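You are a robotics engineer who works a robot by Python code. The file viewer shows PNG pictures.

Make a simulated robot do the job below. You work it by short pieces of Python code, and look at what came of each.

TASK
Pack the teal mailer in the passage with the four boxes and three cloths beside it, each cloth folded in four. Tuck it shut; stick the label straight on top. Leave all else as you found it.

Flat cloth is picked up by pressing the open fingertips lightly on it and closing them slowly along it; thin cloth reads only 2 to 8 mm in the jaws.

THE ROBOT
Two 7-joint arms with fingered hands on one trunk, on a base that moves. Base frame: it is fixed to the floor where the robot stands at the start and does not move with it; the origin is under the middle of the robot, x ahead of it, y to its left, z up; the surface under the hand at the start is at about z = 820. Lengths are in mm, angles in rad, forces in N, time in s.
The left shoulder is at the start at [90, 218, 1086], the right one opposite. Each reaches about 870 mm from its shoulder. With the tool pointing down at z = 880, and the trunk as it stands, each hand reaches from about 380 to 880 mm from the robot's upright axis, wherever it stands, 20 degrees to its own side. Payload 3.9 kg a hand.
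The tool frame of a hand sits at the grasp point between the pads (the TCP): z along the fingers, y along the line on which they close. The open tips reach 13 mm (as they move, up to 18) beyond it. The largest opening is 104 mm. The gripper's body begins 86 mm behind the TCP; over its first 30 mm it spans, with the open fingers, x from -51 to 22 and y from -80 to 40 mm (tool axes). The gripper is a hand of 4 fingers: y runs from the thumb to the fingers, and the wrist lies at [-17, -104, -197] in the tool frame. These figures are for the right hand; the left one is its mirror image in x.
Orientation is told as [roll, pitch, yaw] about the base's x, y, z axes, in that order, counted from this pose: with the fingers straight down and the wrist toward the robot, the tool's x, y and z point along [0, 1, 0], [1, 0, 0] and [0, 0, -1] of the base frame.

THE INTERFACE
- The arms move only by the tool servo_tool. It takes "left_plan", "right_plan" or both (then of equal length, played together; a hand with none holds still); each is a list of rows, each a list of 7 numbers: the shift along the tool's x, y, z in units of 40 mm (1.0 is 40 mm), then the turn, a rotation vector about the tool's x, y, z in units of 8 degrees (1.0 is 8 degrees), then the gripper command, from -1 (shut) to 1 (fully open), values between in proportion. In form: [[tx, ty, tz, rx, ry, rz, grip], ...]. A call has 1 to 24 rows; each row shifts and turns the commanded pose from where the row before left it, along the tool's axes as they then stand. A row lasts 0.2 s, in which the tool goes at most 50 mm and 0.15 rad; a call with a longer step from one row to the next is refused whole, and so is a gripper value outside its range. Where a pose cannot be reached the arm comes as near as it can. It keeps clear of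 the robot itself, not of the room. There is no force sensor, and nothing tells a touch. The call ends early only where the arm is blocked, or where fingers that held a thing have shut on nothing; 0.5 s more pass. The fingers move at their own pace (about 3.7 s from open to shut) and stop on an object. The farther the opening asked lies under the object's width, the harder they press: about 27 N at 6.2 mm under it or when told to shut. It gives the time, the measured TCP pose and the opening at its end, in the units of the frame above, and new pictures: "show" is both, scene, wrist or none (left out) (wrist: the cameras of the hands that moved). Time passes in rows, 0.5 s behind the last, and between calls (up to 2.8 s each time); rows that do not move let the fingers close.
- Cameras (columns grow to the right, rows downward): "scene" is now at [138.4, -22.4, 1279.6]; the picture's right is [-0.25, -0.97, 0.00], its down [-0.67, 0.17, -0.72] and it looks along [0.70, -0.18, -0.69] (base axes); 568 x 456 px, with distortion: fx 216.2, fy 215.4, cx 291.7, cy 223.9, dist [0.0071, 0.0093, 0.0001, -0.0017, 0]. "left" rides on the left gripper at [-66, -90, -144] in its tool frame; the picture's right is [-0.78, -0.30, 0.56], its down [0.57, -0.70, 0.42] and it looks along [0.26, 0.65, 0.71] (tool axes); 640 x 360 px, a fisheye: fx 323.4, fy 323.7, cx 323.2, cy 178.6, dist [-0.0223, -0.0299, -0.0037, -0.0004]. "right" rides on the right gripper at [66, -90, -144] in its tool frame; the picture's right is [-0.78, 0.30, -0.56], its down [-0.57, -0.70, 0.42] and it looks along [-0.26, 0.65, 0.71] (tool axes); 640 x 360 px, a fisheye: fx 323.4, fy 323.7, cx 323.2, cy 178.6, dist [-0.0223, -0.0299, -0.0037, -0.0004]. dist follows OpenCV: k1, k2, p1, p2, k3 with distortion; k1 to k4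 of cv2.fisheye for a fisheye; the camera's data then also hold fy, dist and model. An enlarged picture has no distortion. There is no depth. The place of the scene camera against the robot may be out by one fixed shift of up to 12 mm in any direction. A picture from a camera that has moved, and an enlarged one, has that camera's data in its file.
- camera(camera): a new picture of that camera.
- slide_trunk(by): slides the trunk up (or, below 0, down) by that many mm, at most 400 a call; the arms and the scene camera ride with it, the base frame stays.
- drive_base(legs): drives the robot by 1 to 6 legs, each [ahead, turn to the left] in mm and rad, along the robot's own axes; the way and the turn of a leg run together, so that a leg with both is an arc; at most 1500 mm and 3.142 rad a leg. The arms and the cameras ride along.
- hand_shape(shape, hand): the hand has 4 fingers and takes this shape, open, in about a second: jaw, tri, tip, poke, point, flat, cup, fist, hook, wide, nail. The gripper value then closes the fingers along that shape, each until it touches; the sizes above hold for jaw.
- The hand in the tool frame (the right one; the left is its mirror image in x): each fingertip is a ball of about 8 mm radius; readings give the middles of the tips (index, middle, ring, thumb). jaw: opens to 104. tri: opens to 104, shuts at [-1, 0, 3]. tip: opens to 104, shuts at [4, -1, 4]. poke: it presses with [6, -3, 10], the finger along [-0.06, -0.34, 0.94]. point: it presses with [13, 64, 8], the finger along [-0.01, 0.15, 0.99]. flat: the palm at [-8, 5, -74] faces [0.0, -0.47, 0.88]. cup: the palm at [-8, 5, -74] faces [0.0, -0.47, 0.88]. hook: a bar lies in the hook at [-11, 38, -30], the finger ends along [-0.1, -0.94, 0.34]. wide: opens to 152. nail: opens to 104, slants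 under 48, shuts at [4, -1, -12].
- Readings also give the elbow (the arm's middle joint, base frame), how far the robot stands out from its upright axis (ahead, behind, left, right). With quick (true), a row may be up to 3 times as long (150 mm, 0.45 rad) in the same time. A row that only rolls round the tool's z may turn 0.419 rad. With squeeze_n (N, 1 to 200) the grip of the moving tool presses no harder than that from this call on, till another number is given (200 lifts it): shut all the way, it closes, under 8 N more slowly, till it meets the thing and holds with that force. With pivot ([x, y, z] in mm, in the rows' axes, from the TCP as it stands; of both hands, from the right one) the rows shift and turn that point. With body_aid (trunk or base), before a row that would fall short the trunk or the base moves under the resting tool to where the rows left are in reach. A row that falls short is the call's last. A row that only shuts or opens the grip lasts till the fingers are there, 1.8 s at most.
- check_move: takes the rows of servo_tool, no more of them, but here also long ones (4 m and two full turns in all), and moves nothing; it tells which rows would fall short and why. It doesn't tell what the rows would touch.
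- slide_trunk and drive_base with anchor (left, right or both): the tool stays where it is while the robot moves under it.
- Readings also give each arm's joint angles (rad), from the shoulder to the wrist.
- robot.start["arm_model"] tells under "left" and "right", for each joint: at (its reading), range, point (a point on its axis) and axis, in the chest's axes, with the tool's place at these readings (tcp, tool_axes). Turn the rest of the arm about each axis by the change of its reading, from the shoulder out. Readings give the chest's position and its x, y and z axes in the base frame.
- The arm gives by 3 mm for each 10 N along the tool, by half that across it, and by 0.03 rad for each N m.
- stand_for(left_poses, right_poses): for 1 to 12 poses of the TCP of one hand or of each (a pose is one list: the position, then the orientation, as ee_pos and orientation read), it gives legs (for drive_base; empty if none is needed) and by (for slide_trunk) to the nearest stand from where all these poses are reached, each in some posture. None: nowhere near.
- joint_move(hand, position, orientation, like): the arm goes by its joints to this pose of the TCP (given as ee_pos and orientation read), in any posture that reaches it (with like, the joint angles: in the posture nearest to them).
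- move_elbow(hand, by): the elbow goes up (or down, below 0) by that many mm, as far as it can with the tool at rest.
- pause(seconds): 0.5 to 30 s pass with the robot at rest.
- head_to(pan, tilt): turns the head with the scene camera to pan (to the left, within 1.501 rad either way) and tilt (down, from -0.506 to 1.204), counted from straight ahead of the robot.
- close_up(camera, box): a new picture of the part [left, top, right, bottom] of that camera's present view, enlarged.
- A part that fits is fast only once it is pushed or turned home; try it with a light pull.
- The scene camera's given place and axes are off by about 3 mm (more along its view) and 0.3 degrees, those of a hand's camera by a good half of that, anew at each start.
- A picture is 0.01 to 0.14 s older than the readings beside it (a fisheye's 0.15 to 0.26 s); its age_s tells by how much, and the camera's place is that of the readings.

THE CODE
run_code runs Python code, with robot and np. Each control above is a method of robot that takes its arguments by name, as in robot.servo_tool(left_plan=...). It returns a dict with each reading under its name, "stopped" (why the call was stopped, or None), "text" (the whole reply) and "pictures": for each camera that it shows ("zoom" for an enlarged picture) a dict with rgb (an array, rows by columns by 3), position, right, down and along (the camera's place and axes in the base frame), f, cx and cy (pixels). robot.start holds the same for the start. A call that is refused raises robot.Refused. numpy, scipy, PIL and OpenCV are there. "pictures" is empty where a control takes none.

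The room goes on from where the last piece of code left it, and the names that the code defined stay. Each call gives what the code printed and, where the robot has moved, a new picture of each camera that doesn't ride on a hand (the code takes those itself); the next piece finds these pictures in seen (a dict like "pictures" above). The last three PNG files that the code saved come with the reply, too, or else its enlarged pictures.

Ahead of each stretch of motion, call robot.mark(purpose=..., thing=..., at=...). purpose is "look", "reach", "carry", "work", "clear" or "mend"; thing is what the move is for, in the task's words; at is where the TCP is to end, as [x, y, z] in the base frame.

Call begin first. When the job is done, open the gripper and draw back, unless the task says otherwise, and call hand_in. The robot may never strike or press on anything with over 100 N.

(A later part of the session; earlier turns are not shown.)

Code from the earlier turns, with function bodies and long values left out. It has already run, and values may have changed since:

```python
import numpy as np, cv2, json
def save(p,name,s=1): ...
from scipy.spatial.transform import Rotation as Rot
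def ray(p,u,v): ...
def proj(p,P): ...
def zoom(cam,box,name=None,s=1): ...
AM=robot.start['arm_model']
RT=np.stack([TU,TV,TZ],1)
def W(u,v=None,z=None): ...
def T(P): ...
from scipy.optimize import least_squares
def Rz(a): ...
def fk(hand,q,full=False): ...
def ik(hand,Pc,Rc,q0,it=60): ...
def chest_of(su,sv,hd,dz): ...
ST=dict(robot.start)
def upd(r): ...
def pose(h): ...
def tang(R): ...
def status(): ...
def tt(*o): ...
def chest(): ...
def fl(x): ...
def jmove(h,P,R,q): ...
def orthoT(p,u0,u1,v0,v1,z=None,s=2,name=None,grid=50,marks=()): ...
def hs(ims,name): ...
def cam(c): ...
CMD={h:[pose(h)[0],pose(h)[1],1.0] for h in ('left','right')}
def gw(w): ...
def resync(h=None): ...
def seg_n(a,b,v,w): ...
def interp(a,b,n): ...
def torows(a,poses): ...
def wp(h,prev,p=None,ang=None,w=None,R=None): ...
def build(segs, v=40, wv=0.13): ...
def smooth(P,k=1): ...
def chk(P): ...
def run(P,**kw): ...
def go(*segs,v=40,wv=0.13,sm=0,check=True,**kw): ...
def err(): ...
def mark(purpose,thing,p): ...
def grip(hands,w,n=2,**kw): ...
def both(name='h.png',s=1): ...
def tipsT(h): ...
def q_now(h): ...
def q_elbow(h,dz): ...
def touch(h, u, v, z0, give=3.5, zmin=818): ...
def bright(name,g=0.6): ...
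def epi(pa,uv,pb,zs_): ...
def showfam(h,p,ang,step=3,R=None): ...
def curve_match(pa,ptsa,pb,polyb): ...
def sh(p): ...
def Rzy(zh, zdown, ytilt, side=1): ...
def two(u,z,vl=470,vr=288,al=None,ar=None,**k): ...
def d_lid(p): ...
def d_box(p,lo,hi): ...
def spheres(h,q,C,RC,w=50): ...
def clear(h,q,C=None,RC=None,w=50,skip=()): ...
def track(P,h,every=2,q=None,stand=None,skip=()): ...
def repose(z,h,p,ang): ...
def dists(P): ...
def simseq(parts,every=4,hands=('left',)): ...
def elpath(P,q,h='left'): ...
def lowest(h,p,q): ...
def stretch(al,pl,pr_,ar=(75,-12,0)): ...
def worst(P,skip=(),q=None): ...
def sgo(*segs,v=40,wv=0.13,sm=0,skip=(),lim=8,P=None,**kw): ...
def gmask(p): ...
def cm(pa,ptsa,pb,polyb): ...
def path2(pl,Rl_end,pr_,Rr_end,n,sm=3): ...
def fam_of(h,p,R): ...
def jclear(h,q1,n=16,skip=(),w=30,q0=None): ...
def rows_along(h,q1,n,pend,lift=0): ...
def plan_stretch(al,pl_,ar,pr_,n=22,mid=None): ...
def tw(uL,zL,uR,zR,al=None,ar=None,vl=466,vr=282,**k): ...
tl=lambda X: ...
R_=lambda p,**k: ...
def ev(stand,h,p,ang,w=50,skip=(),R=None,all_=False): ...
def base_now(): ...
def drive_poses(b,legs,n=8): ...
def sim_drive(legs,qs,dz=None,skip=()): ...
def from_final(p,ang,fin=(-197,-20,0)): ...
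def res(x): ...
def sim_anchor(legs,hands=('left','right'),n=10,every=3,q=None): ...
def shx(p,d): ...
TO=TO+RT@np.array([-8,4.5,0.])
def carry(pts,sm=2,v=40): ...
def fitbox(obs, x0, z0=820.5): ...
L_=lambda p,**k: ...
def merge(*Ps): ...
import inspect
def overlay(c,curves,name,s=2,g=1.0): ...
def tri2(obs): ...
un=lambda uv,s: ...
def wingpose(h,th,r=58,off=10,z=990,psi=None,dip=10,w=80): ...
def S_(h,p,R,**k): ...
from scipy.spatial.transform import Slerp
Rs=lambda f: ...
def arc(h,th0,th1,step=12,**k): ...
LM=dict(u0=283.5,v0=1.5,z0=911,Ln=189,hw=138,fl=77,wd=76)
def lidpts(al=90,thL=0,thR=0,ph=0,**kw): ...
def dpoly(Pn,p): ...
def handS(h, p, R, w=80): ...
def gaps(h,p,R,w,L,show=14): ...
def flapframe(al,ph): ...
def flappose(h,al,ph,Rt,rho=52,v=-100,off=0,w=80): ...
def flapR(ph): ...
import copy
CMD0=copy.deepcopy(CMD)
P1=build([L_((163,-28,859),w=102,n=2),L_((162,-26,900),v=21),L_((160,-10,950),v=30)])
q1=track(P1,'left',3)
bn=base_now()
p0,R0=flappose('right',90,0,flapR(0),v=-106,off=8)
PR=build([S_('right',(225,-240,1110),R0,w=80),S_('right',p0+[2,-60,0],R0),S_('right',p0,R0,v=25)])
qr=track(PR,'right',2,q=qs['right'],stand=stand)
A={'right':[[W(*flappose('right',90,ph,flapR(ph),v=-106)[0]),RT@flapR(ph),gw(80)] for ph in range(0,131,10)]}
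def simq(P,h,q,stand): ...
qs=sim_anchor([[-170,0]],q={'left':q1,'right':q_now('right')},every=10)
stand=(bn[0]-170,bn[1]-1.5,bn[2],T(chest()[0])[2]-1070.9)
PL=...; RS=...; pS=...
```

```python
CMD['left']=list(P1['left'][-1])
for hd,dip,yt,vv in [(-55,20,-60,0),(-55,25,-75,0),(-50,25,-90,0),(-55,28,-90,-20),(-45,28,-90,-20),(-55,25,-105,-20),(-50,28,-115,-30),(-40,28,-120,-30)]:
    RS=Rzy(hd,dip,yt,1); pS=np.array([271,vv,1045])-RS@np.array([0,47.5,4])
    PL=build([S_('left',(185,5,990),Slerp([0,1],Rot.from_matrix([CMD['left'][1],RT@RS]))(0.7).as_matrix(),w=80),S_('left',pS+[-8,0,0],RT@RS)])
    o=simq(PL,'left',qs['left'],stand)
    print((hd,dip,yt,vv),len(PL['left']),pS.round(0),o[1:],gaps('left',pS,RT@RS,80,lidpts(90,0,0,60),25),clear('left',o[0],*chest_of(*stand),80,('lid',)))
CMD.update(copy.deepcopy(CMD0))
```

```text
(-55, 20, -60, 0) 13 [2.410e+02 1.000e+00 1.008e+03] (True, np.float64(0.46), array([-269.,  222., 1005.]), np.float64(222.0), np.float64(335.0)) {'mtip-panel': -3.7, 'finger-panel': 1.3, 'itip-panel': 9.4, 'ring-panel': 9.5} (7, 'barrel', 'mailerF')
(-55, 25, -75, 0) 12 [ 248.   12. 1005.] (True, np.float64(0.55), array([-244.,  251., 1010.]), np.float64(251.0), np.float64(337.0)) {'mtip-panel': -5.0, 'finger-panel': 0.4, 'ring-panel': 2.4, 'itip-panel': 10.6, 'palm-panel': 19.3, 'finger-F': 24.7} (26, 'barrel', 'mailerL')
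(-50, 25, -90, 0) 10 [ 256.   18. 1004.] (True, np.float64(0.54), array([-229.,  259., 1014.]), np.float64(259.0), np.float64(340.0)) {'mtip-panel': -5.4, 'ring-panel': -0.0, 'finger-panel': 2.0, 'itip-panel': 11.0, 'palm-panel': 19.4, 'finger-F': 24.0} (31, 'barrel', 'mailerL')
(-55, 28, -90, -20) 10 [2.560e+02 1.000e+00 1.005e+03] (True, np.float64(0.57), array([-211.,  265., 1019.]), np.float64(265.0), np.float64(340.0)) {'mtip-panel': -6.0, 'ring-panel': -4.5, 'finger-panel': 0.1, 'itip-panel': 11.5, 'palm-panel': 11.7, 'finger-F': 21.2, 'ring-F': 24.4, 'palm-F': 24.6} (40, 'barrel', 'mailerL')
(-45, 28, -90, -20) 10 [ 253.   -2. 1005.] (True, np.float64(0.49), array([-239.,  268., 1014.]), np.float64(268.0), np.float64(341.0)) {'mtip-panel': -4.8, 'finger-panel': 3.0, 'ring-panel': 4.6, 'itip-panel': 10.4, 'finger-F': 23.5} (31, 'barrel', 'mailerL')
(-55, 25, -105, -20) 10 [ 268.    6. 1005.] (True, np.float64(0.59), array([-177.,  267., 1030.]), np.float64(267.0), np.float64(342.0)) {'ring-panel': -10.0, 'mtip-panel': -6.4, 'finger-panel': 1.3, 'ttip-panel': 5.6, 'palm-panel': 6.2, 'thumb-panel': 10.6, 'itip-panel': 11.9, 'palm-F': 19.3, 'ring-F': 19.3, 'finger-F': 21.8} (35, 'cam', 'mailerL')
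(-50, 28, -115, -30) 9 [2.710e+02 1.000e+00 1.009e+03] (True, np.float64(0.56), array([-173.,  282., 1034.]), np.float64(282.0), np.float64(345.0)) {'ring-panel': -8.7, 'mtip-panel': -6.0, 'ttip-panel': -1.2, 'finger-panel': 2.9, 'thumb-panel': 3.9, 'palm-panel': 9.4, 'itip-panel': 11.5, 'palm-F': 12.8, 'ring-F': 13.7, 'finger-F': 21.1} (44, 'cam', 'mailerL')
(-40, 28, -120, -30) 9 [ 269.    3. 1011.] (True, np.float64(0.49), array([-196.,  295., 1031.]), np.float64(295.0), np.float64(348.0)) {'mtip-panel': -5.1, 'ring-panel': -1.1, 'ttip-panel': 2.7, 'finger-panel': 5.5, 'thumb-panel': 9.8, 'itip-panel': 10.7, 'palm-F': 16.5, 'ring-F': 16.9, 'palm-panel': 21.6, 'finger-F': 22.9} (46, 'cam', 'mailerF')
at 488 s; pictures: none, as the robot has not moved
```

```python
mark('clear','yellow box',(160,-10,950))
P1=build([L_((163,-28,858),w=101,n=1),L_((163,-28,858),n=1),L_((162,-27,900),v=21),L_((162,-12,950),v=30)])
sgo(P=P1); status()
z=zoom('scene',(220,235,360,325),'a.png'); l=cam('left'); save(l,'b.png',1.5)
```

```text
clear {'left': (31, 'finger', 'mailerR', 0)}
t 491.4 stopped None
left T [162.7 -12.8 950.6] ypr [-89.9  -2.2   0.2] grip 93.1 tri elbow [ -33.  369. 1067.] q [ 0.22  0.67 -0.78  2.35  0.94 -1.28 -0.43]
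right T [ 215.4 -284.7  995.2] ypr [-4.9 -0.2 80.1] grip 81.1 tri elbow [-218. -309. 1034.] q [-0.44  0.22  0.47  2.06  1.77 -1.28  0.14]
base [-181.  -12.] -7455.2 chest z 1295.6 out [470.0, 240.0, 460.0, 520.0]
at 492 s; pictures: scene, a.png, b.png
```

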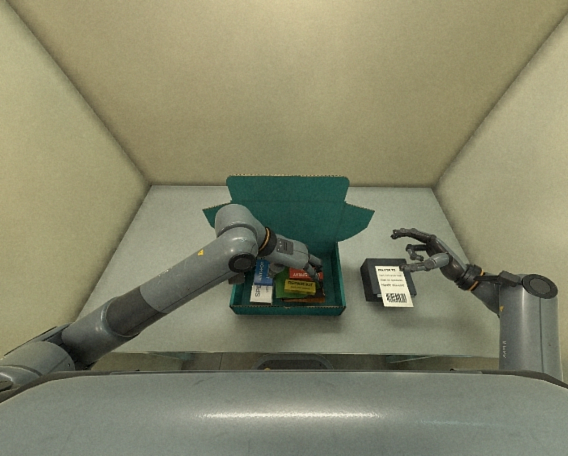

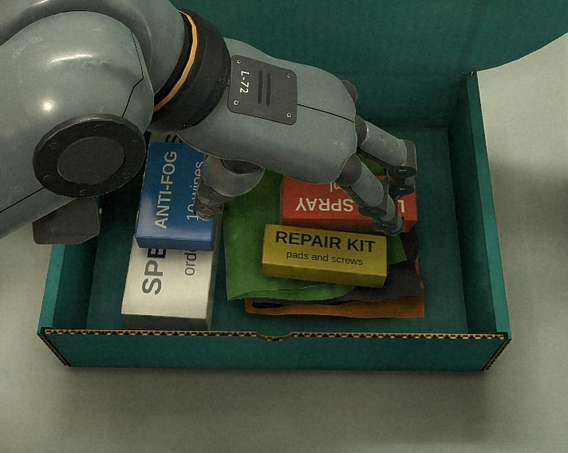

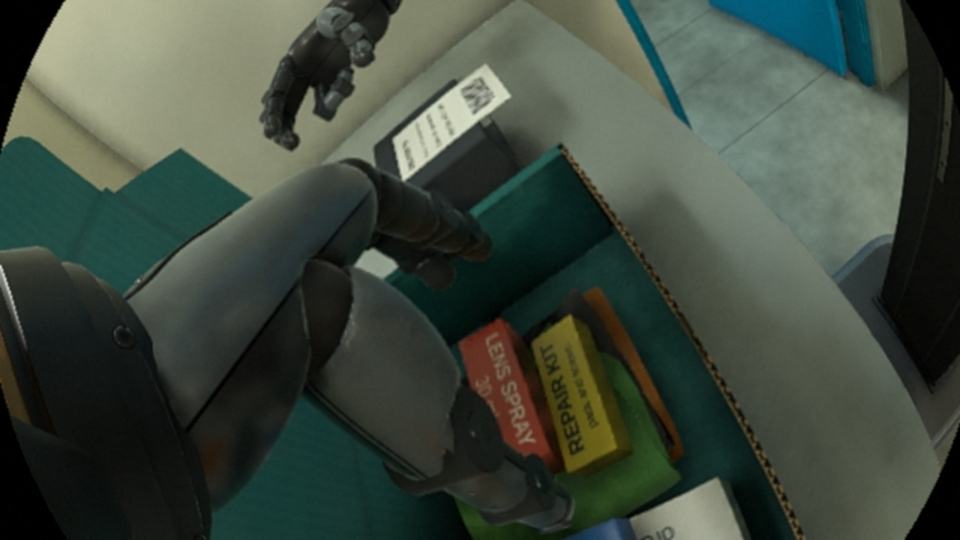

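```python
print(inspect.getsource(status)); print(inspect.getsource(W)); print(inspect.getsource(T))
import types
mine=set('c c2 A P1 RS pS hd dip yt vv q1 qs bn R0 p0 sl th ph p R h o z s l r_ zs un n a b q e C RC fam E pit z0 obs obs2 Pp Rr t f segs P PL PR ql qr qL qR pL RL pR RR Rs stand HG LM arc'.split())
def names(co):
    s=set(co.co_names)
    for k in co.co_consts:
        if isinstance(k,types.CodeType): s|=names(k)
    return s
for k,f in list(globals().items()):
    if isinstance(f,types.FunctionType) and f.__globals__ is globals():
        u=names(f.__code__)&mine
        if u: print(k,u)
print(RT.round(4),TO)
```

```text
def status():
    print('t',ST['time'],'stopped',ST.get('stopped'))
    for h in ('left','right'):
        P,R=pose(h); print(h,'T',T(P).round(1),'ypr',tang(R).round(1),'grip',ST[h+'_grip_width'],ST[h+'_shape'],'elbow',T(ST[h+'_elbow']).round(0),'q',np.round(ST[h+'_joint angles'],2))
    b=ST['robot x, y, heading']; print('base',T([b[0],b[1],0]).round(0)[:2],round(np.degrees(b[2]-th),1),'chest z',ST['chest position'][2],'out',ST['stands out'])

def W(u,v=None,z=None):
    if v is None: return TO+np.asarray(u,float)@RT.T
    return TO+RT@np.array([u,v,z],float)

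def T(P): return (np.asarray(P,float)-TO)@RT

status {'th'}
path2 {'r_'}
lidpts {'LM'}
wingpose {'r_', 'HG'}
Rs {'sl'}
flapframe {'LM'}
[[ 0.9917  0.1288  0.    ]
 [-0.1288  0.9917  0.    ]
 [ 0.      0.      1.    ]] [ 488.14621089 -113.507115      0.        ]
at 492 s; pictures: none, as the robot has not moved
```

```python
def status():
    print('t',ST['time'],'stopped',ST.get('stopped'))
    for h in ('left','right'):
        P,R=pose(h); print(h,'T',T(P).round(1),'ypr',tang(R).round(1),'grip',ST[h+'_grip_width'],ST[h+'_shape'],'elbow',T(ST[h+'_elbow']).round(0),'q',np.round(ST[h+'_joint angles'],2))
    b=ST['robot x, y, heading']; print('base',T([b[0],b[1],0]).round(0)[:2],round(np.degrees(b[2]-np.arctan2(RT[1,0],RT[0,0])),1),'chest z',ST['chest position'][2],'out',ST['stands out'])
mark('reach','lid of the teal mailer',(245,-5,1005))
r=upd(robot.drive_base(legs=[[-170,0]],anchor='both')); resync(); status()
z=zoom('scene',(205,130,375,280)); overlay(sh(z),lidpts(),'a.png',1.7)
```

```text
t 496.6 stopped None
left T [163.3 -13.2 951.2] ypr [-90.   -2.1   0.1] grip 93.1 tri elbow [ -95.  316. 1098.] q [ 0.6   0.52 -0.68  1.76  1.23 -1.3  -0.68]
right T [ 215.8 -285.6  995.8] ypr [-5.  -0.2 80. ] grip 81.1 tri elbow [-235. -345. 1029.] q [ 0.06  0.35  0.35  1.61  1.64 -1.18  0.18]
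base [-355.  -14.] 0.5 chest z 1295.6 out [640.0, 240.0, 410.0, 520.0]
at 497 s; pictures: scene, a.png
```

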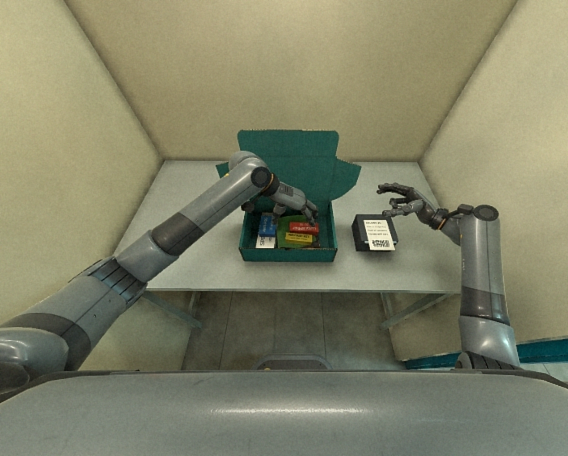

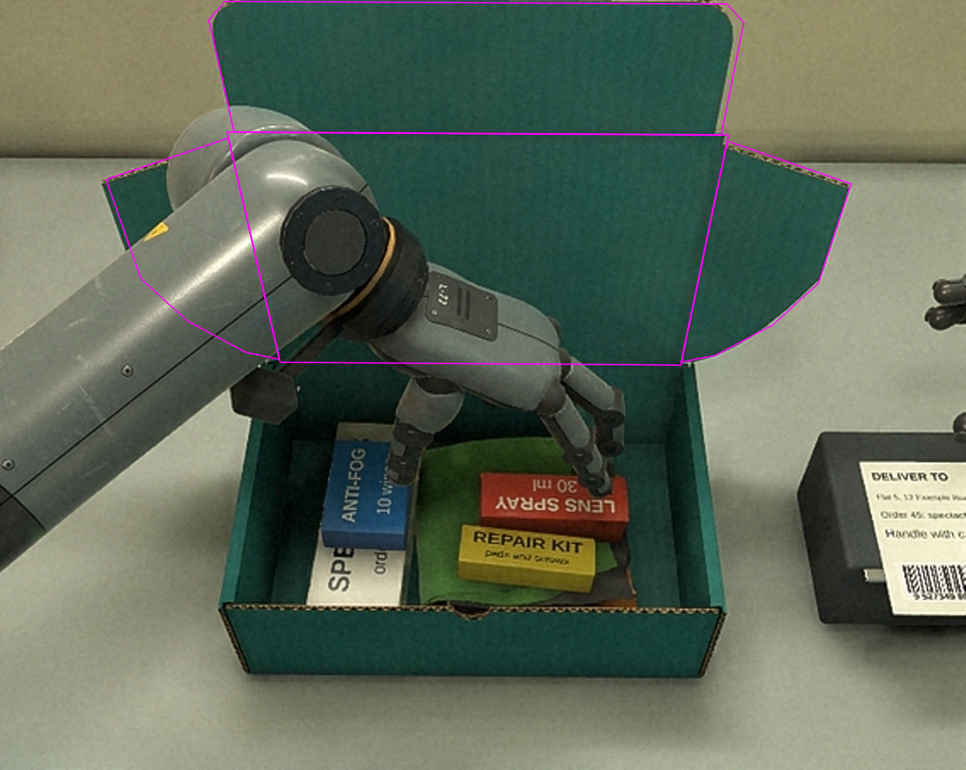

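```python
RS=Rzy(-48,27,-82,1); tipS=RS@np.array([11,47.5,4]); pS=np.array([283.5-9.5,-20,1045])-tipS
print(pS.round(0),gaps('left',pS,RT@RS,80,lidpts(90,0,0,60),25))
p0,R0_=flappose('right',90,0,flapR(0),v=-104,off=9)
PL=build([S_('left',(195,-5,985),Slerp([0,1],Rot.from_matrix([CMD['left'][1],RT@RS]))(0.75).as_matrix(),w=80),S_('left',pS+[-6,0,0],RT@RS,v=25)]); smooth(PL,1)
PR=build([S_('right',(225,-245,1105),R0_,w=80),S_('right',p0+[2,-62,0],R0_),S_('right',p0,R0_,v=22)]); smooth(PR,1)
PP=merge(PL,PR)
ql=track(PP,'left',3); qr=track(PP,'right',2); print(chk(PP))
for i,p in enumerate(PP['right']): print(i,gaps('right',T(p[0]),p[1],80,lidpts(),15))
```

```text
[ 245.  -14. 1006.] {'mtip-panel': 0.0, 'finger-panel': 6.9, 'ring-panel': 10.1, 'itip-panel': 14.8}
l 0  tcp [167 -12 955] wr [ 169  118 1137] el [-113  324 1088] m 0.7 j 4 q4 1.8 (55, 'barrel', 'lid')
l 3  tcp [179  -9 968] wr [ 133  164 1102] el [-173  333 1057] m 0.6 j 4 q4 1.9 (52, 'finger', 'lid')
l 6  tcp [191  -6 981] wr [  96  182 1054] el [-230  316 1031] m 0.55 j 4 q4 2.0 (38, 'finger', 'lid')
l 9  tcp [224 -11 999] wr [  88  165 1013] el [-248  275 1015] m 0.63 j 4 q4 1.9 (7, 'finger', 'lid')
l 10  tcp [ 239  -14 1006] wr [  91  154 1001] el [-247  253 1011] m 0.59 j 2 q4 1.8 (-6, 'finger', 'lid')
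worst (-6, 'finger', 'lid', 10)
r 0  tcp [ 219 -272 1032] wr [  95 -456 1059] el [-241 -350 1030] m 0.75 j 4 q4 1.8 (48, 'finger', 'lid')
r 2  tcp [ 227 -241 1101] wr [  97 -417 1146] el [-235 -363 1037] m 0.52 j 4 q4 2.0 (30, 'finger', 'lid')
r 4  tcp [ 246 -188 1144] wr [ 116 -364 1189] el [-204 -355 1041] m 0.46 j 4 q4 2.0 (28, 'finger', 'lid')
r 6  tcp [ 256 -139 1164] wr [ 126 -315 1208] el [-182 -340 1041] m 0.44 j 4 q4 2.1 (11, 'finger', 'lid')
r 8  tcp [ 255  -98 1164] wr [ 125 -273 1208] el [-178 -321 1036] m 0.43 j 4 q4 2.1 (6, 'finger', 'lid')
r 10  tcp [ 255  -98 1164] wr [ 125 -273 1208] el [-178 -321 1036] m 0.43 j 4 q4 2.1 (6, 'finger', 'lid')
worst (6, 'finger', 'lid', 8)
every row is in reach
0 {}
1 {}
2 {}
3 {}
4 {}
5 {}
6 {'itip-F': 12.8, 'mtip-F': 14.1}
7 {'mtip-F': 9.7, 'itip-F': 10.6, 'finger-F': 13.6}
8 {'ring-F': -2.0, 'mtip-F': 9.0, 'itip-F': 9.9, 'finger-F': 11.1}
9 {'ring-F': -2.0, 'mtip-F': 9.0, 'itip-F': 9.9, 'finger-F': 11.1}
10 {'ring-F': -2.0, 'mtip-F': 9.0, 'itip-F': 9.9, 'finger-F': 11.1}
at 499 s; pictures: scene
```

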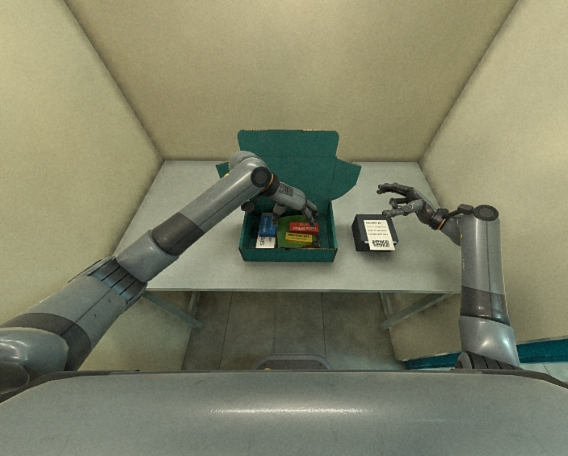

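```python
def flapR(ph): return Rzy(np.interp(ph,[0,130],[82,70]),np.interp(ph,[0,90,130],[28,42,42]),np.interp(ph,[0,130],[0,-22]),-1)
for ph in (0,30,60,90,110,130):
    p,R=flappose('right',90,ph,flapR(ph),v=-109,rho=50); print(ph,p.round(0),gaps('right',p,R,80,lidpts(90,0,0,ph)))
p0,R0_=flappose('right',90,0,flapR(0),v=-109,off=8,rho=50)
PR=build([S_('right',(225,-245,1105),R0_,w=80),S_('right',p0+[2,-58,0],R0_),S_('right',p0,R0_,v=20)]); smooth(PR,1)
PP=merge(PL,PR)
for h in PP: print(h,min([min(gaps(h,T(p[0]),p[1],80,lidpts(),30).values(),default=30) for p in PP[h]]))
print(gaps('right',p0,R0_,80,lidpts(),15))
```

```text
0 [ 246. -101. 1162.] {'mtip-F': 0.0, 'itip-F': 1.4, 'finger-F': 2.4, 'ring-F': 8.5}
30 [ 219. -100. 1156.] {'mtip-F': -0.0, 'finger-F': 6.2, 'ring-F': 6.5, 'itip-F': 9.2}
60 [ 197.  -99. 1138.] {'mtip-F': -0.0, 'ring-F': 3.1, 'finger-F': 9.7}
90 [ 186.  -99. 1111.] {'mtip-F': 0.0, 'ring-F': 8.8, 'finger-F': 11.4}
110 [ 185. -100. 1091.] {'mtip-F': 0.0, 'finger-F': 10.4, 'ring-F': 13.7}
130 [ 191. -100. 1072.] {'mtip-F': -0.0, 'finger-F': 8.3, 'itip-F': 13.2}
left 6.0
right 3.8
{'ring-F': 3.8, 'mtip-F': 8.0, 'itip-F': 9.4, 'finger-F': 10.4}
at 499 s; pictures: none, as the robot has not moved
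```

```python
mark('reach','front flap of the teal mailer',p0)
sgo(P=PP,skip=('lid',)); status(); err()
z=zoom('scene',(205,115,375,270)); overlay(sh(z),lidpts(),'a.png',1.7)
a=cam('left'); b=cam('right'); overlay(a,lidpts(),'l.png',1.5,0.8); overlay(b,lidpts(),'b.png',1.5,0.8)
```

```text
clear {'left': (26, 'barrel', 'mailerL', 10), 'right': (96, 'finger', 'disp', 0)}
t 502.3 stopped None
left T [ 239.5  -13.6 1005.9] ypr [-30.7 -62.  -15.6] grip 78.7 tri elbow [-245.  257. 1012.] q [ 0.04  0.2  -0.28  1.83  1.69 -0.42 -1.27]
right T [ 254.6 -101.  1161.5] ypr [-8.1  0.1 62. ] grip 81.1 tri elbow [-160. -335. 1047.] q [ 0.3   0.38 -0.12  2.1   0.79 -1.12  1.07]
base [-355.  -14.] 0.5 chest z 1295.3 out [680.0, 240.0, 340.0, 390.0]
left meas-cmd [ 0.7  0.2 -0.4] rot [-0.16  0.01 -0.17] w 78.7 tips [[-10.7, 47.7, 4.4], [11.0, 46.8, 3.9], [30.3, -6.9, -54.6], [-0.1, -47.6, 3.8]]
right meas-cmd [ 0.4 -0.3 -0.1] rot [ 0.01  0.11 -0.07] w 81.1 tips [[10.9, 48.0, 3.8], [-11.1, 47.4, 4.2], [-29.9, -6.7, -53.8], [0.3, -48.9, 2.6]]
at 502 s; pictures: scene, a.png, l.png, b.png
```

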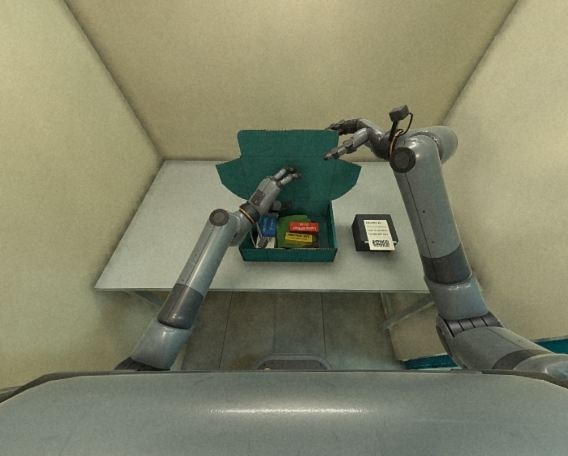

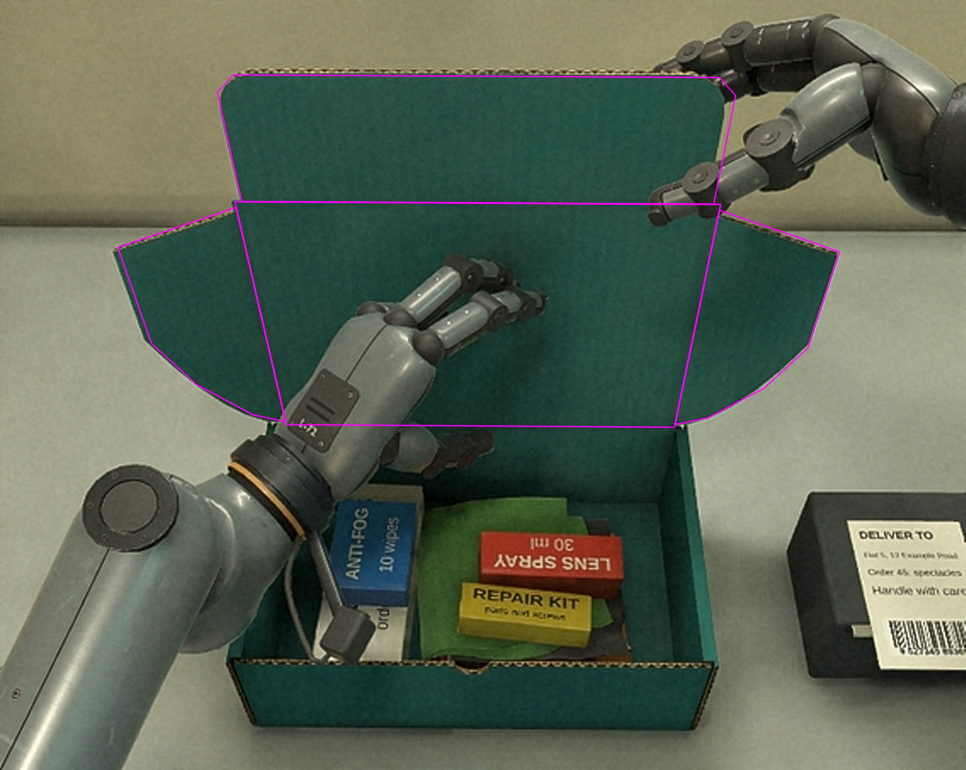

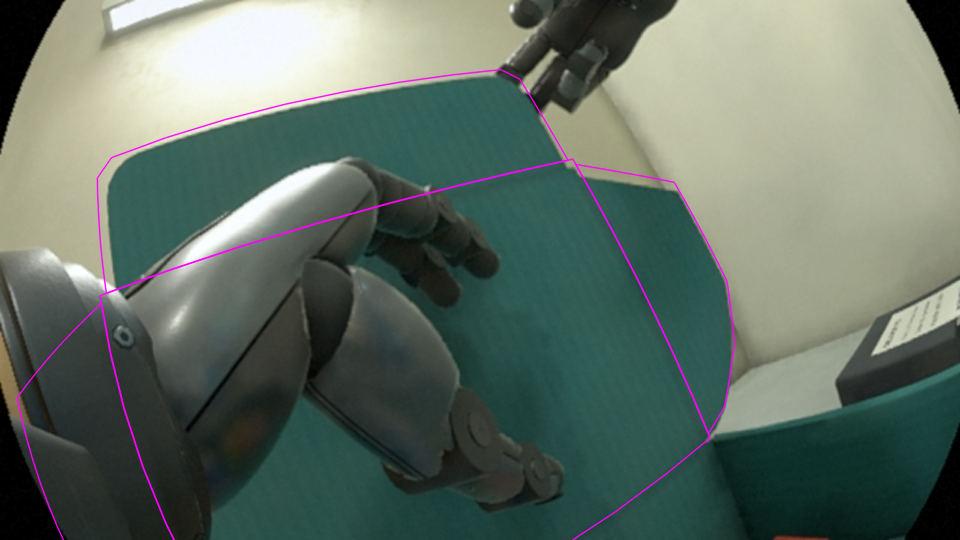

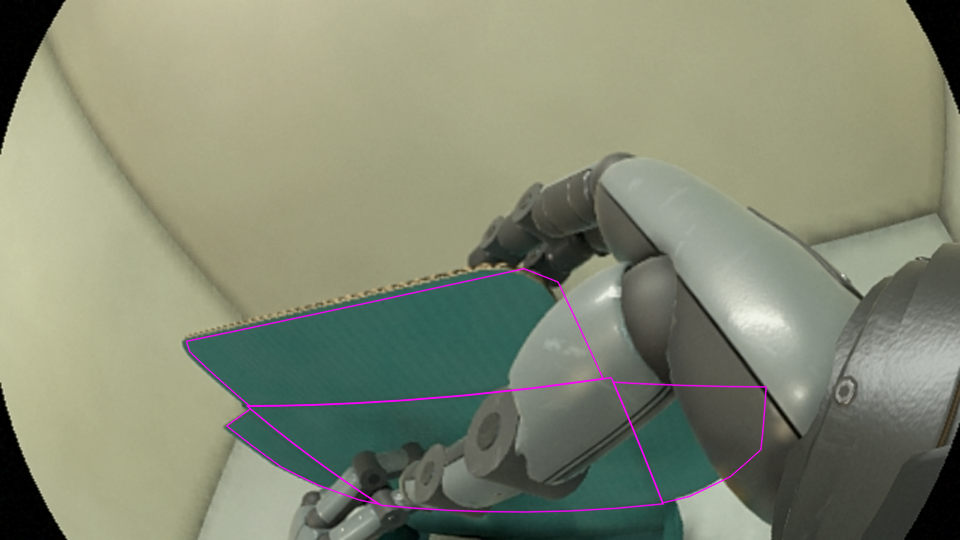

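```python
def flaparc(phs,al=90,rho=50,v=-109,off=0):
    out=[]
    for ph in phs:
        p,R=flappose('right',al,ph,flapR(ph),v=v,rho=rho,off=off); out.append([W(*p),R,gw(80)])
    return out
PA={'right':flaparc([0,12,24,36,48,60]),'left':[[W(*(pS+[-1,0,0])),RT@RS,gw(80)] for _ in range(6)]}
mark('work','front flap of the teal mailer',T(PA['right'][-1][0]))
sgo(P=PA,skip=('lid',)); status(); err()
z=zoom('scene',(205,115,375,270)); overlay(sh(z),lidpts(90,0,0,60),'a.png',1.7)
a=cam('left'); b=cam('right'); overlay(a,lidpts(90,0,0,60),'l.png',1.5,0.8); overlay(b,lidpts(90,0,0,60),'b.png',1.5,0.8)
```

```text
clear {'right': (191, 'upper', 'wallR', 5), 'left': (26, 'barrel', 'mailerL', 0)}
t 503.9 stopped None
left T [ 242.1  -13.9 1005.4] ypr [-31.1 -62.1 -15.3] grip 78.2 tri elbow [-240.  262. 1013.] q [ 0.06  0.22 -0.29  1.81  1.73 -0.41 -1.29]
right T [ 196.8  -99.8 1139.6] ypr [-7.4 -8.3 52.5] grip 80.4 tri elbow [-215. -349. 1034.] q [ 0.12  0.42 -0.22  2.32  0.59 -1.09  1.01]
base [-355.  -14.] 0.5 chest z 1295.4 out [640.0, 240.0, 340.0, 400.0]
left meas-cmd [-1.7 -0.2 -0.9] rot [-0.1  -0.15 -0.32] w 78.2 tips [[-10.7, 47.7, 4.4], [11.1, 46.2, 4.0], [30.3, -6.9, -54.6], [-0.1, -47.6, 3.8]]
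right meas-cmd [-0.4 -0.5  2. ] rot [ 0.22 -0.28 -0.01] w 80.4 tips [[10.9, 48.0, 3.8], [-11.0, 49.2, 3.7], [-29.9, -6.7, -53.8], [0.3, -48.9, 2.6]]
at 504 s; pictures: scene, a.png, l.png, b.png
```

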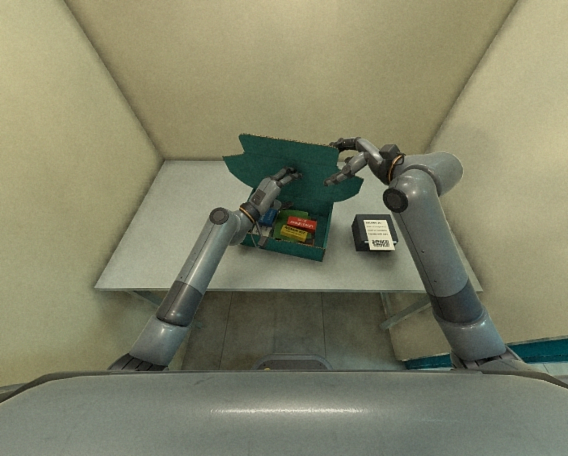

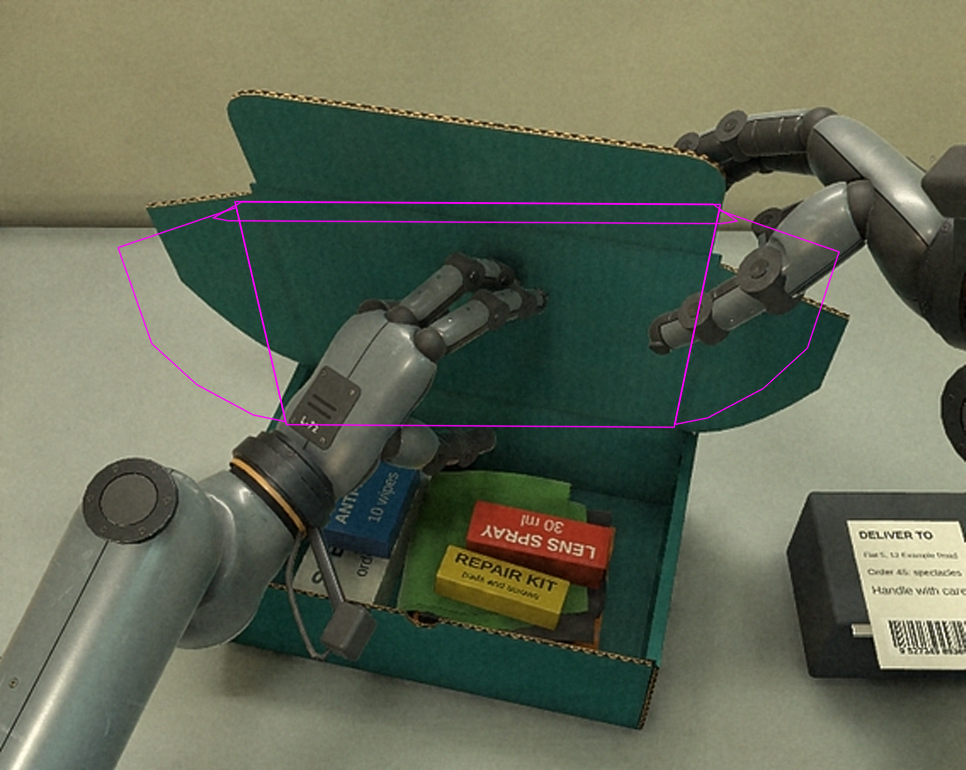

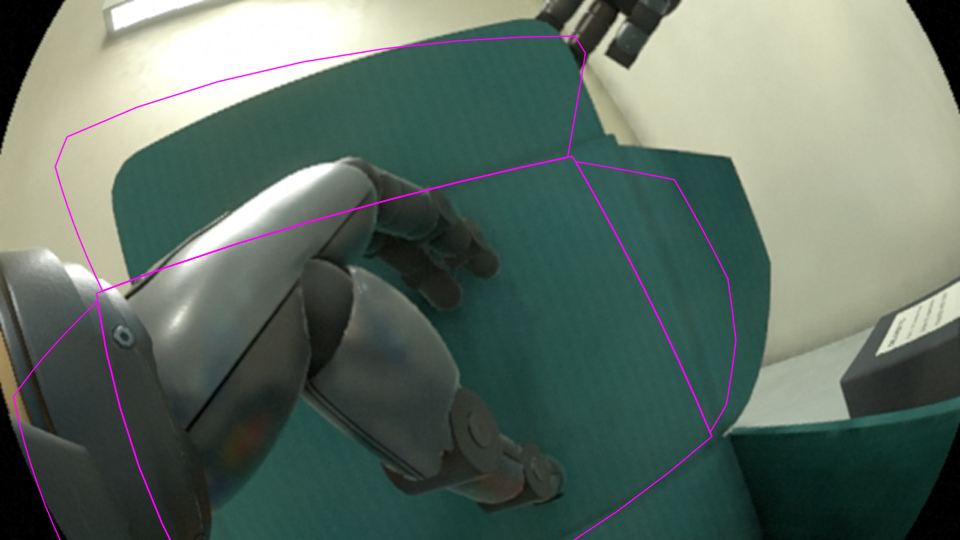

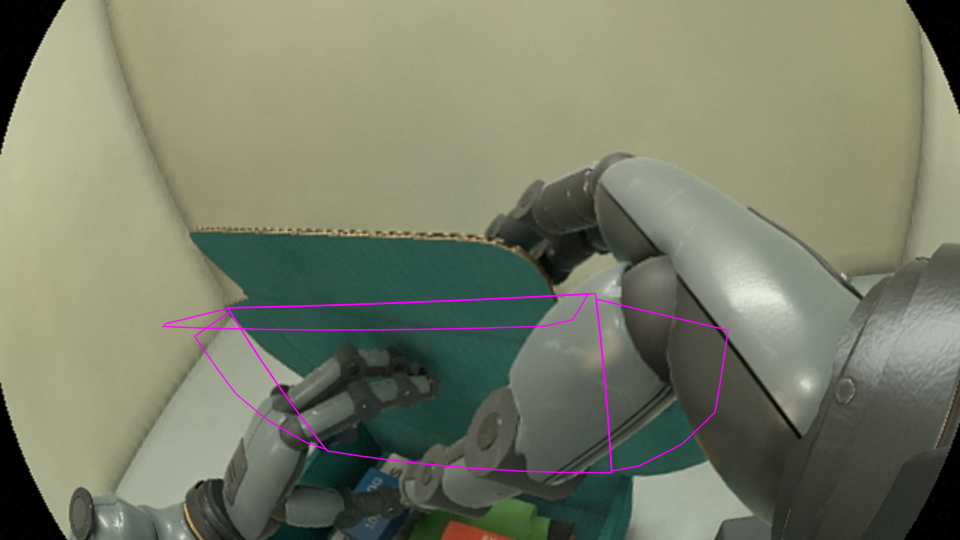

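```python
BC=np.array([188.,1.5,0])   # nominal mailer centre
def boxT(X,st):
    # st=(du,dv,yaw deg): nominal -> actual table coords
    return (np.asarray(X,float)-BC)@Rz(np.radians(st[2])).T+BC+np.array([st[0],st[1],0])
def body():
    u0,u1,v0,v1=91.5,285.5,-146.5,149.5
    return {'rim':np.array([[u1,v1,911],[u0,v1,911],[u0,v0,911],[u1,v0,911.]]),'front':np.array([[u0,v1,911],[u0,v1,821],[u0,v0,821],[u0,v0,911.]])}
def model(x,withbody=True):
    L=lidpts(x[3],x[4],x[5],x[6])
    if withbody: L.update(body())
    return {k:boxT(v,x[:3]) for k,v in L.items()}
def fitM(pts,lines,x0,free):
    x0=np.array(x0,float)
    def f(y):
        x=x0.copy(); x[free]=y; M=model(x); r=[]
        for c,(k,i),uv in pts: r+=list((proj(c,W(M[k][i][None]))[0]-np.array(uv))/c['f']*500)
        for c,(k,i,j),uv in lines:
            o,d=ray(c,*uv); A,B=W(M[k][i]),W(M[k][j]); n=np.cross(A-o,B-o); r.append(500*(n@d)/np.linalg.norm(n)/np.linalg.norm(d))
        return np.array(r)
    s=least_squares(f,x0[free]); x=x0.copy(); x[free]=s.x; print('fit',x.round(1),'res',s.fun.round(1)); return x
zs=sh(z); U=lambda uv:un(uv,1.7); U2=lambda uv:un(uv,1.5)
pts=[(zs,('rim',2),U((659,665))),(zs,('front',2),U((643,728))),(zs,('rim',3),U((700,432))),(zs,('L',4),U((148,208))),(zs,('R',4),U((848,318))),(zs,('panel',1),U((252,186))),(zs,('panel',2),U((720,255))),(a,('R',4),U2((731,157))),(a,('panel',2),U2((613,135)))]
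lines=[(zs,('F',2,3),U((250,92))),(zs,('F',2,3),U((690,152))),(b,('F',2,3),U2((220,230))),(b,('F',2,3),U2((480,238))),(zs,('rim',1,2),U((270,588)))]
X=fitM(pts,lines,[10,0,-13,80,0,0,20],[0,1,2,3,4,5,6])
overlay(zs,model(X),'a.png',1.7); overlay(a,model(X),'l.png',1.5,0.8); overlay(b,model(X),'b.png',1.5,0.8)
for h in ('left','right'): P_,R__=pose(h); print(gaps(h,T(P_),R__,80,model(X,False)))
```

```text
fit [ 34.7   7.9 -12.   77.    0.6   5.    0.8] res [  3.4  -4.5   2.7  -3.2   0.1  -4.2   0.4   0.1   0.8   0.9  -0.2   0.5
   3.   -0.2  -5.9 -11.2  -5.7  -9.    0.6   1.7  -1.8   0.3   3.7]
{'mtip-panel': 1.3, 'finger-panel': 7.1, 'itip-panel': 11.9}
{'mtip-F': -6.4, 'itip-F': -5.8, 'finger-F': 0.1, 'ring-F': 11.1}
at 504 s; pictures: a.png, l.png, b.png
```

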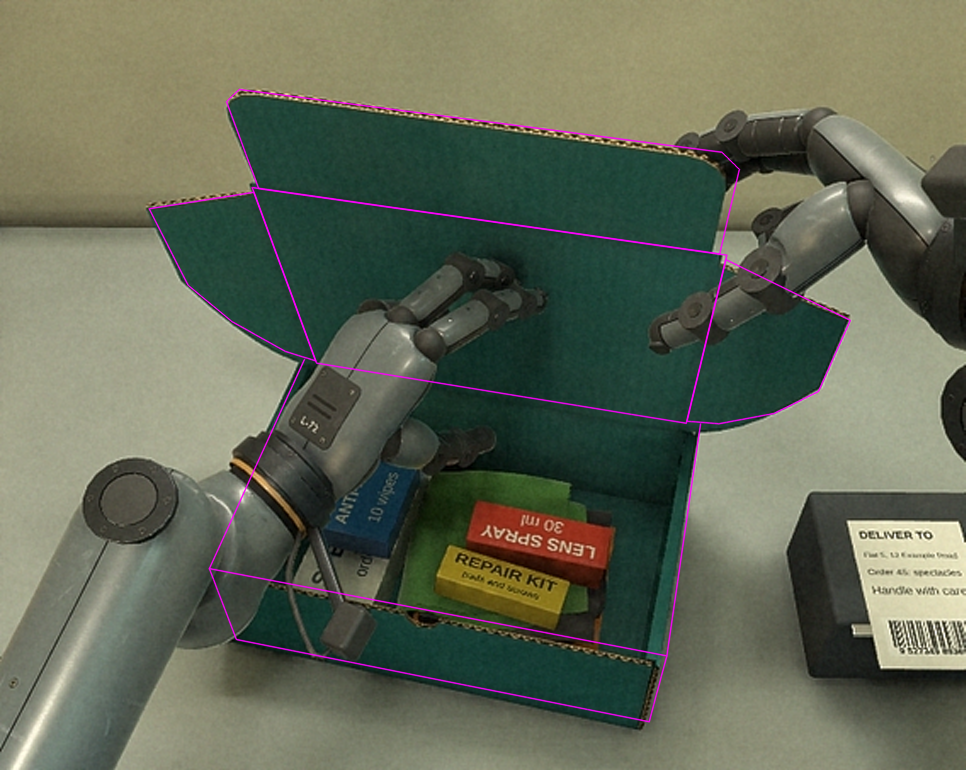

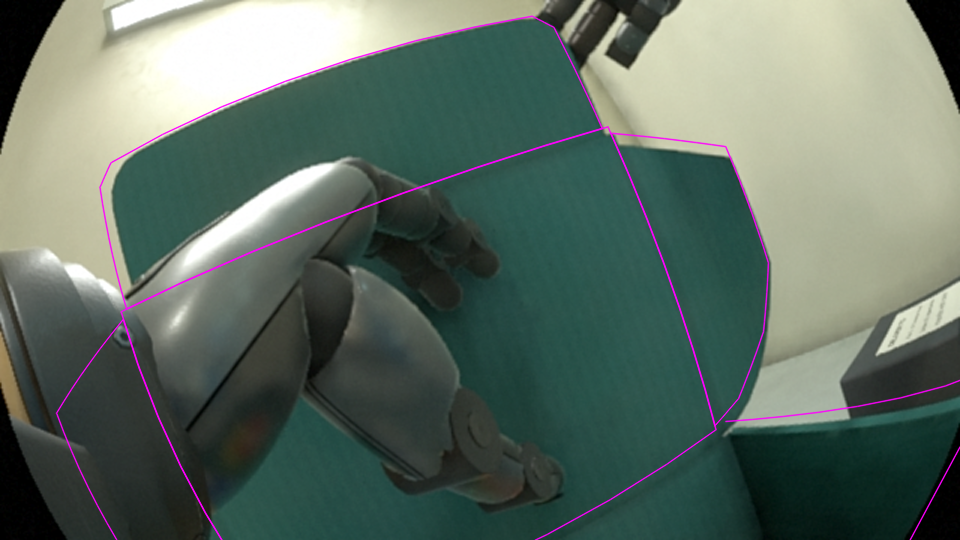

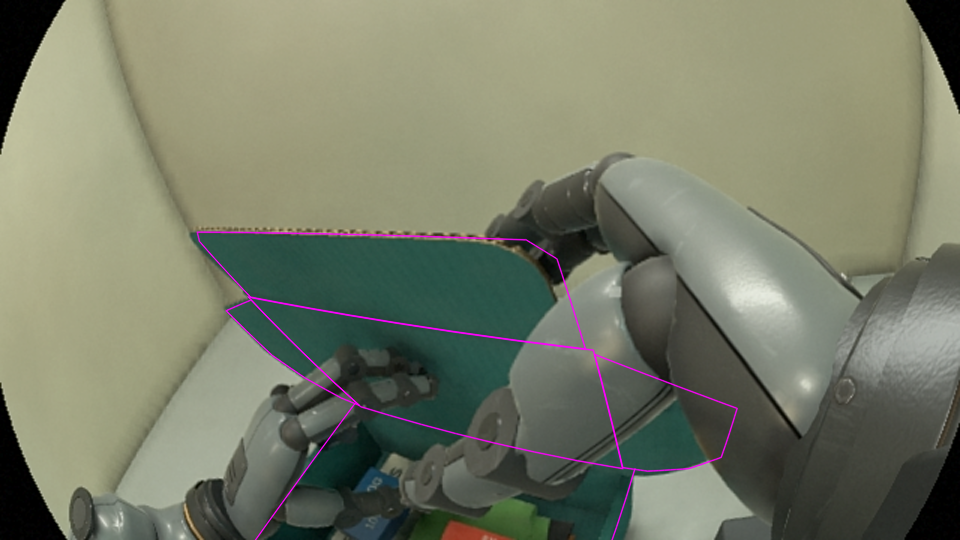

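```python
z2=zoom('scene',(235,190,345,275),'b.png',1.7)
pts=[(zs,('rim',2),U((659,665))),(zs,('front',2),U((643,728))),(zs,('rim',3),U((700,432)))]
lines=[(zs,('rim',1,2),U((270,588))),(zs,('rim',1,2),U((540,640)))]
Xb=fitM(pts,lines,X,[0,1,2])
pts=[(zs,('L',4),U((148,208))),(zs,('R',4),U((848,318))),(zs,('panel',1),U((252,186))),(zs,('panel',2),U((720,255)))]
lines=[(zs,('F',2,3),U((250,92))),(zs,('F',2,3),U((690,152))),(b,('F',2,3),U2((220,230))),(b,('F',2,3),U2((480,238)))]
X=fitM(pts,lines,Xb,[3,4,5,6])
for h in ('left','right'): P_,R__=pose(h); print(gaps(h,T(P_),R__,80,model(X,False)))
overlay(zs,model(X),'a.png',1.7)
```

```text
fit [ 29.5  10.7 -12.7  77.    0.6   5.    0.8] res [ 0.6 -0.   0.   1.  -0.8 -0.7  0.9 -0.3]
fit [ 29.5  10.7 -12.7  78.4   1.2   2.1   2.1] res [-0.5 -0.2  0.6  0.1 -0.9 -0.5  2.1  0.5  1.5  1.4 -0.4 -0.7]
{'mtip-panel': -1.0, 'finger-panel': 5.1, 'itip-panel': 9.5}
{'mtip-F': -4.3, 'itip-F': -3.9, 'finger-F': 2.3, 'ring-F': 11.0}
at 504 s; pictures: b.png, a.png
```

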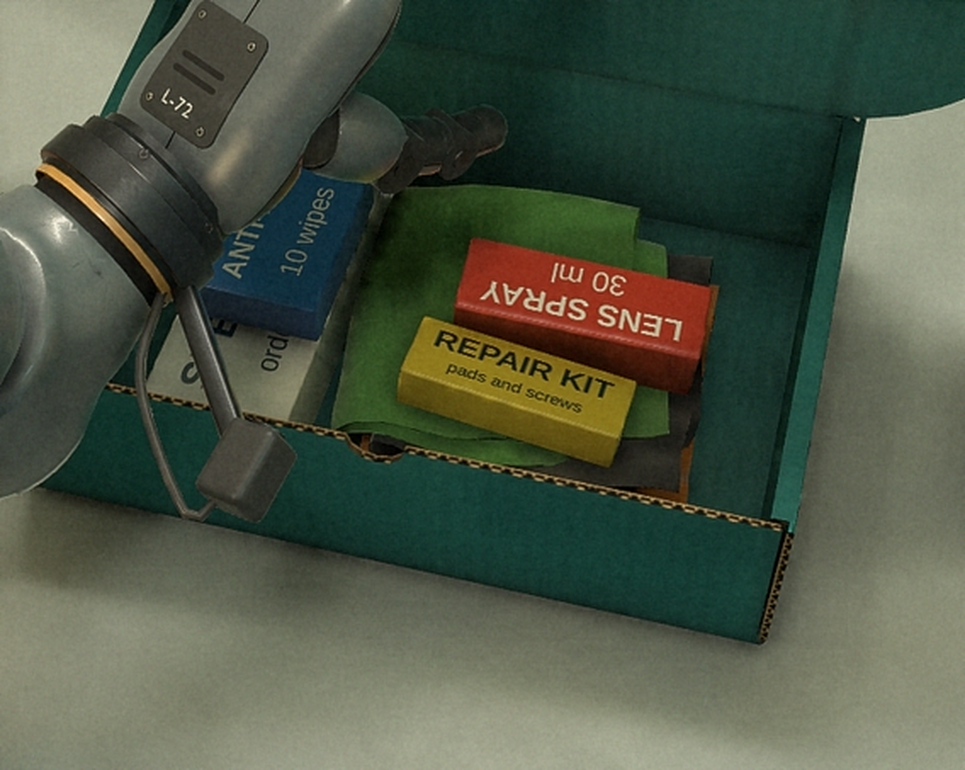

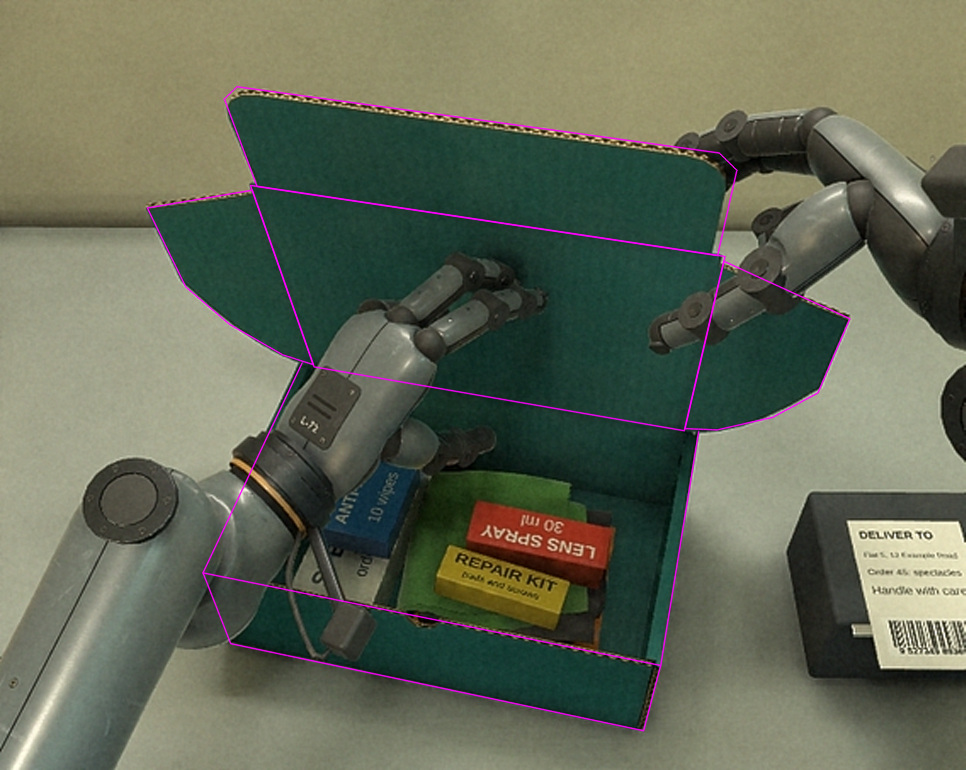

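```python
def toact(p,Rt,st): return boxT(p,st),RT@Rz(np.radians(st[2]))@Rt
EV=np.array([0,1.,0])
def pinchF(al,ph,st,rho=48,v=-106,dl=32,lead=0,hd=0):
    Q,d,n=flapframe(al,ph); c=Q+rho*d+v*EV
    _,d2,n2=flapframe(al,ph+lead); dl_=np.radians(dl); zt=EV*np.cos(dl_)-d2*np.sin(dl_); Rt=np.stack([np.cross(n2,zt),n2,zt],1)
    Rt=Rt@Rot.from_euler('x',hd,degrees=True).as_matrix()
    return toact(c-Rt@np.array([0,0,3.5]),Rt,st)
# where are the fingertips on the flap now
P_,R__=pose('right'); Q,d,n=flapframe(X[3],X[6])
for t in ((10.9,48,3.8),(-11,49.2,3.7)):
    x=(T(P_+R__@np.array(t))-BC-np.array([X[0],X[1],0]))@Rz(np.radians(X[2]))+BC-Q; print('rho',x@d,'v',x[1],'n',x@n)
p1,R1=pinchF(78.4,3,X); print(p1.round(1),tang(R1).round(1))
PR=build([S_('right',p1,R1,w=30,v=20)]); q=track(PR,'right',1,skip=('lid',))
PA={'right':[]}
for ph in range(10,125,8):
    al=np.interp(ph,[0,120],[78.4,86]); p,R=pinchF(al,ph,X); PA['right'].append([W(*p),R,gw(3)])
    if ph%16==10: x=X.copy(); x[3]=al; x[6]=ph; print(ph,gaps('right',p,R,3,model(x,False),12),gaps('left',*(lambda a,b:(T(a),b))(*pose('left')),80,model(x,False),12))
track(PA,'right',2,q=q,skip=('lid',));
```

```text
rho 56.82573990051928 v -98.33063507539725 n 6.123601991469874
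rho 39.189364090765295 v -111.3477459113675 n 6.8806183593176025
[ 237.  -105.4 1144.4] [-12.7 -14.6  58. ]
r 0  tcp [ 210 -101 1140] wr [  64 -249 1221] el [-215 -343 1032] m 0.23 j 4 q4 2.3 (197, 'upper', 'wallR')
r 1  tcp [ 224 -103 1142] wr [  71 -250 1213] el [-215 -336 1030] m 0.27 j 4 q4 2.2 (201, 'finger', 'mailerR')
r 2  tcp [ 237 -105 1144] wr [  78 -250 1205] el [-213 -329 1027] m 0.3 j 4 q4 2.2 (202, 'finger', 'mailerR')
worst (197, 'upper', 'wallR', 0)
10 {'itip-F': -0.5, 'mtip-F': -0.5, 'ttip-F': -0.0, 'finger-F': 4.0, 'thumb-F': 5.0} {'mtip-panel': 0.5, 'finger-panel': 6.8, 'itip-panel': 11.0}
26 {'itip-F': -0.5, 'mtip-F': -0.5, 'ttip-F': 0.0, 'finger-F': 4.0, 'thumb-F': 5.0} {'mtip-panel': 2.9, 'finger-panel': 9.5}
42 {'itip-F': -0.5, 'mtip-F': -0.5, 'ttip-F': -0.0, 'finger-F': 4.0, 'thumb-F': 5.0} {'mtip-panel': 5.3}
58 {'itip-F': -0.5, 'mtip-F': -0.5, 'ttip-F': 0.0, 'finger-F': 4.0, 'thumb-F': 5.0} {'mtip-panel': 7.8}
74 {'itip-F': -0.5, 'mtip-F': -0.5, 'ttip-F': -0.0, 'finger-F': 4.0, 'thumb-F': 5.0} {'mtip-panel': 10.2}
90 {'itip-F': -0.5, 'mtip-F': -0.5, 'ttip-F': 0.0, 'finger-F': 4.0, 'thumb-F': 5.0} {'palm-F': 6.4, 'finger-F': 7.3}
106 {'itip-F': -0.5, 'mtip-F': -0.5, 'ttip-F': -0.0, 'finger-F': 4.0, 'thumb-F': 5.0} {'finger-F': -12.0, 'palm-F': -10.3, 'ring-F': -5.1}
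122 {'itip-F': -0.5, 'mtip-F': -0.5, 'ttip-F': 0.0, 'finger-F': 4.0, 'thumb-F': 5.0} {'finger-F': -13.2, 'palm-F': -3.9, 'ring-F': -1.2}
r 0  tcp [ 234 -105 1143] wr [  69 -247 1190] el [-229 -328 1024] m 0.3 j 4 q4 2.2 (200, 'finger', 'mailerR')
r 2  tcp [ 226 -103 1138] wr [  53 -244 1149] el [-260 -332 1021] m 0.31 j 4 q4 2.2 (200, 'finger', 'mailerR')
r 4  tcp [ 220 -102 1129] wr [  49 -243 1105] el [-275 -351 1027] m 0.37 j 4 q4 2.1 (161, 'barrel', 'disp')
r 6  tcp [ 217 -101 1119] wr [  56 -245 1060] el [-269 -373 1038] m 0.5 j 4 q4 2.0 (116, 'barrel', 'disp')
r 8  tcp [ 216 -101 1106] wr [  75 -249 1018] el [-247 -382 1045] m 0.68 j 4 q4 1.8 (70, 'barrel', 'mailerR')
r 10  tcp [ 219 -101 1094] wr [ 104 -255  981] el [-216 -377 1048] m 0.9 j 4 q4 1.6 (27, 'barrel', 'disp')
r 12  tcp [ 225 -103 1082] wr [ 141 -264  952] el [-178 -363 1053] m 0.8 j 6 q4 1.3 (-17, 'barrel', 'disp')
r 14  tcp [ 234 -105 1070] wr [ 184 -274  933] el [-131 -339 1065] m 0.49 j 6 q4 1.0 (-45, 'barrel', 'disp')
worst (-45, 'barrel', 'disp', 14)
at 504 s; pictures: none, as the robot has not moved
```

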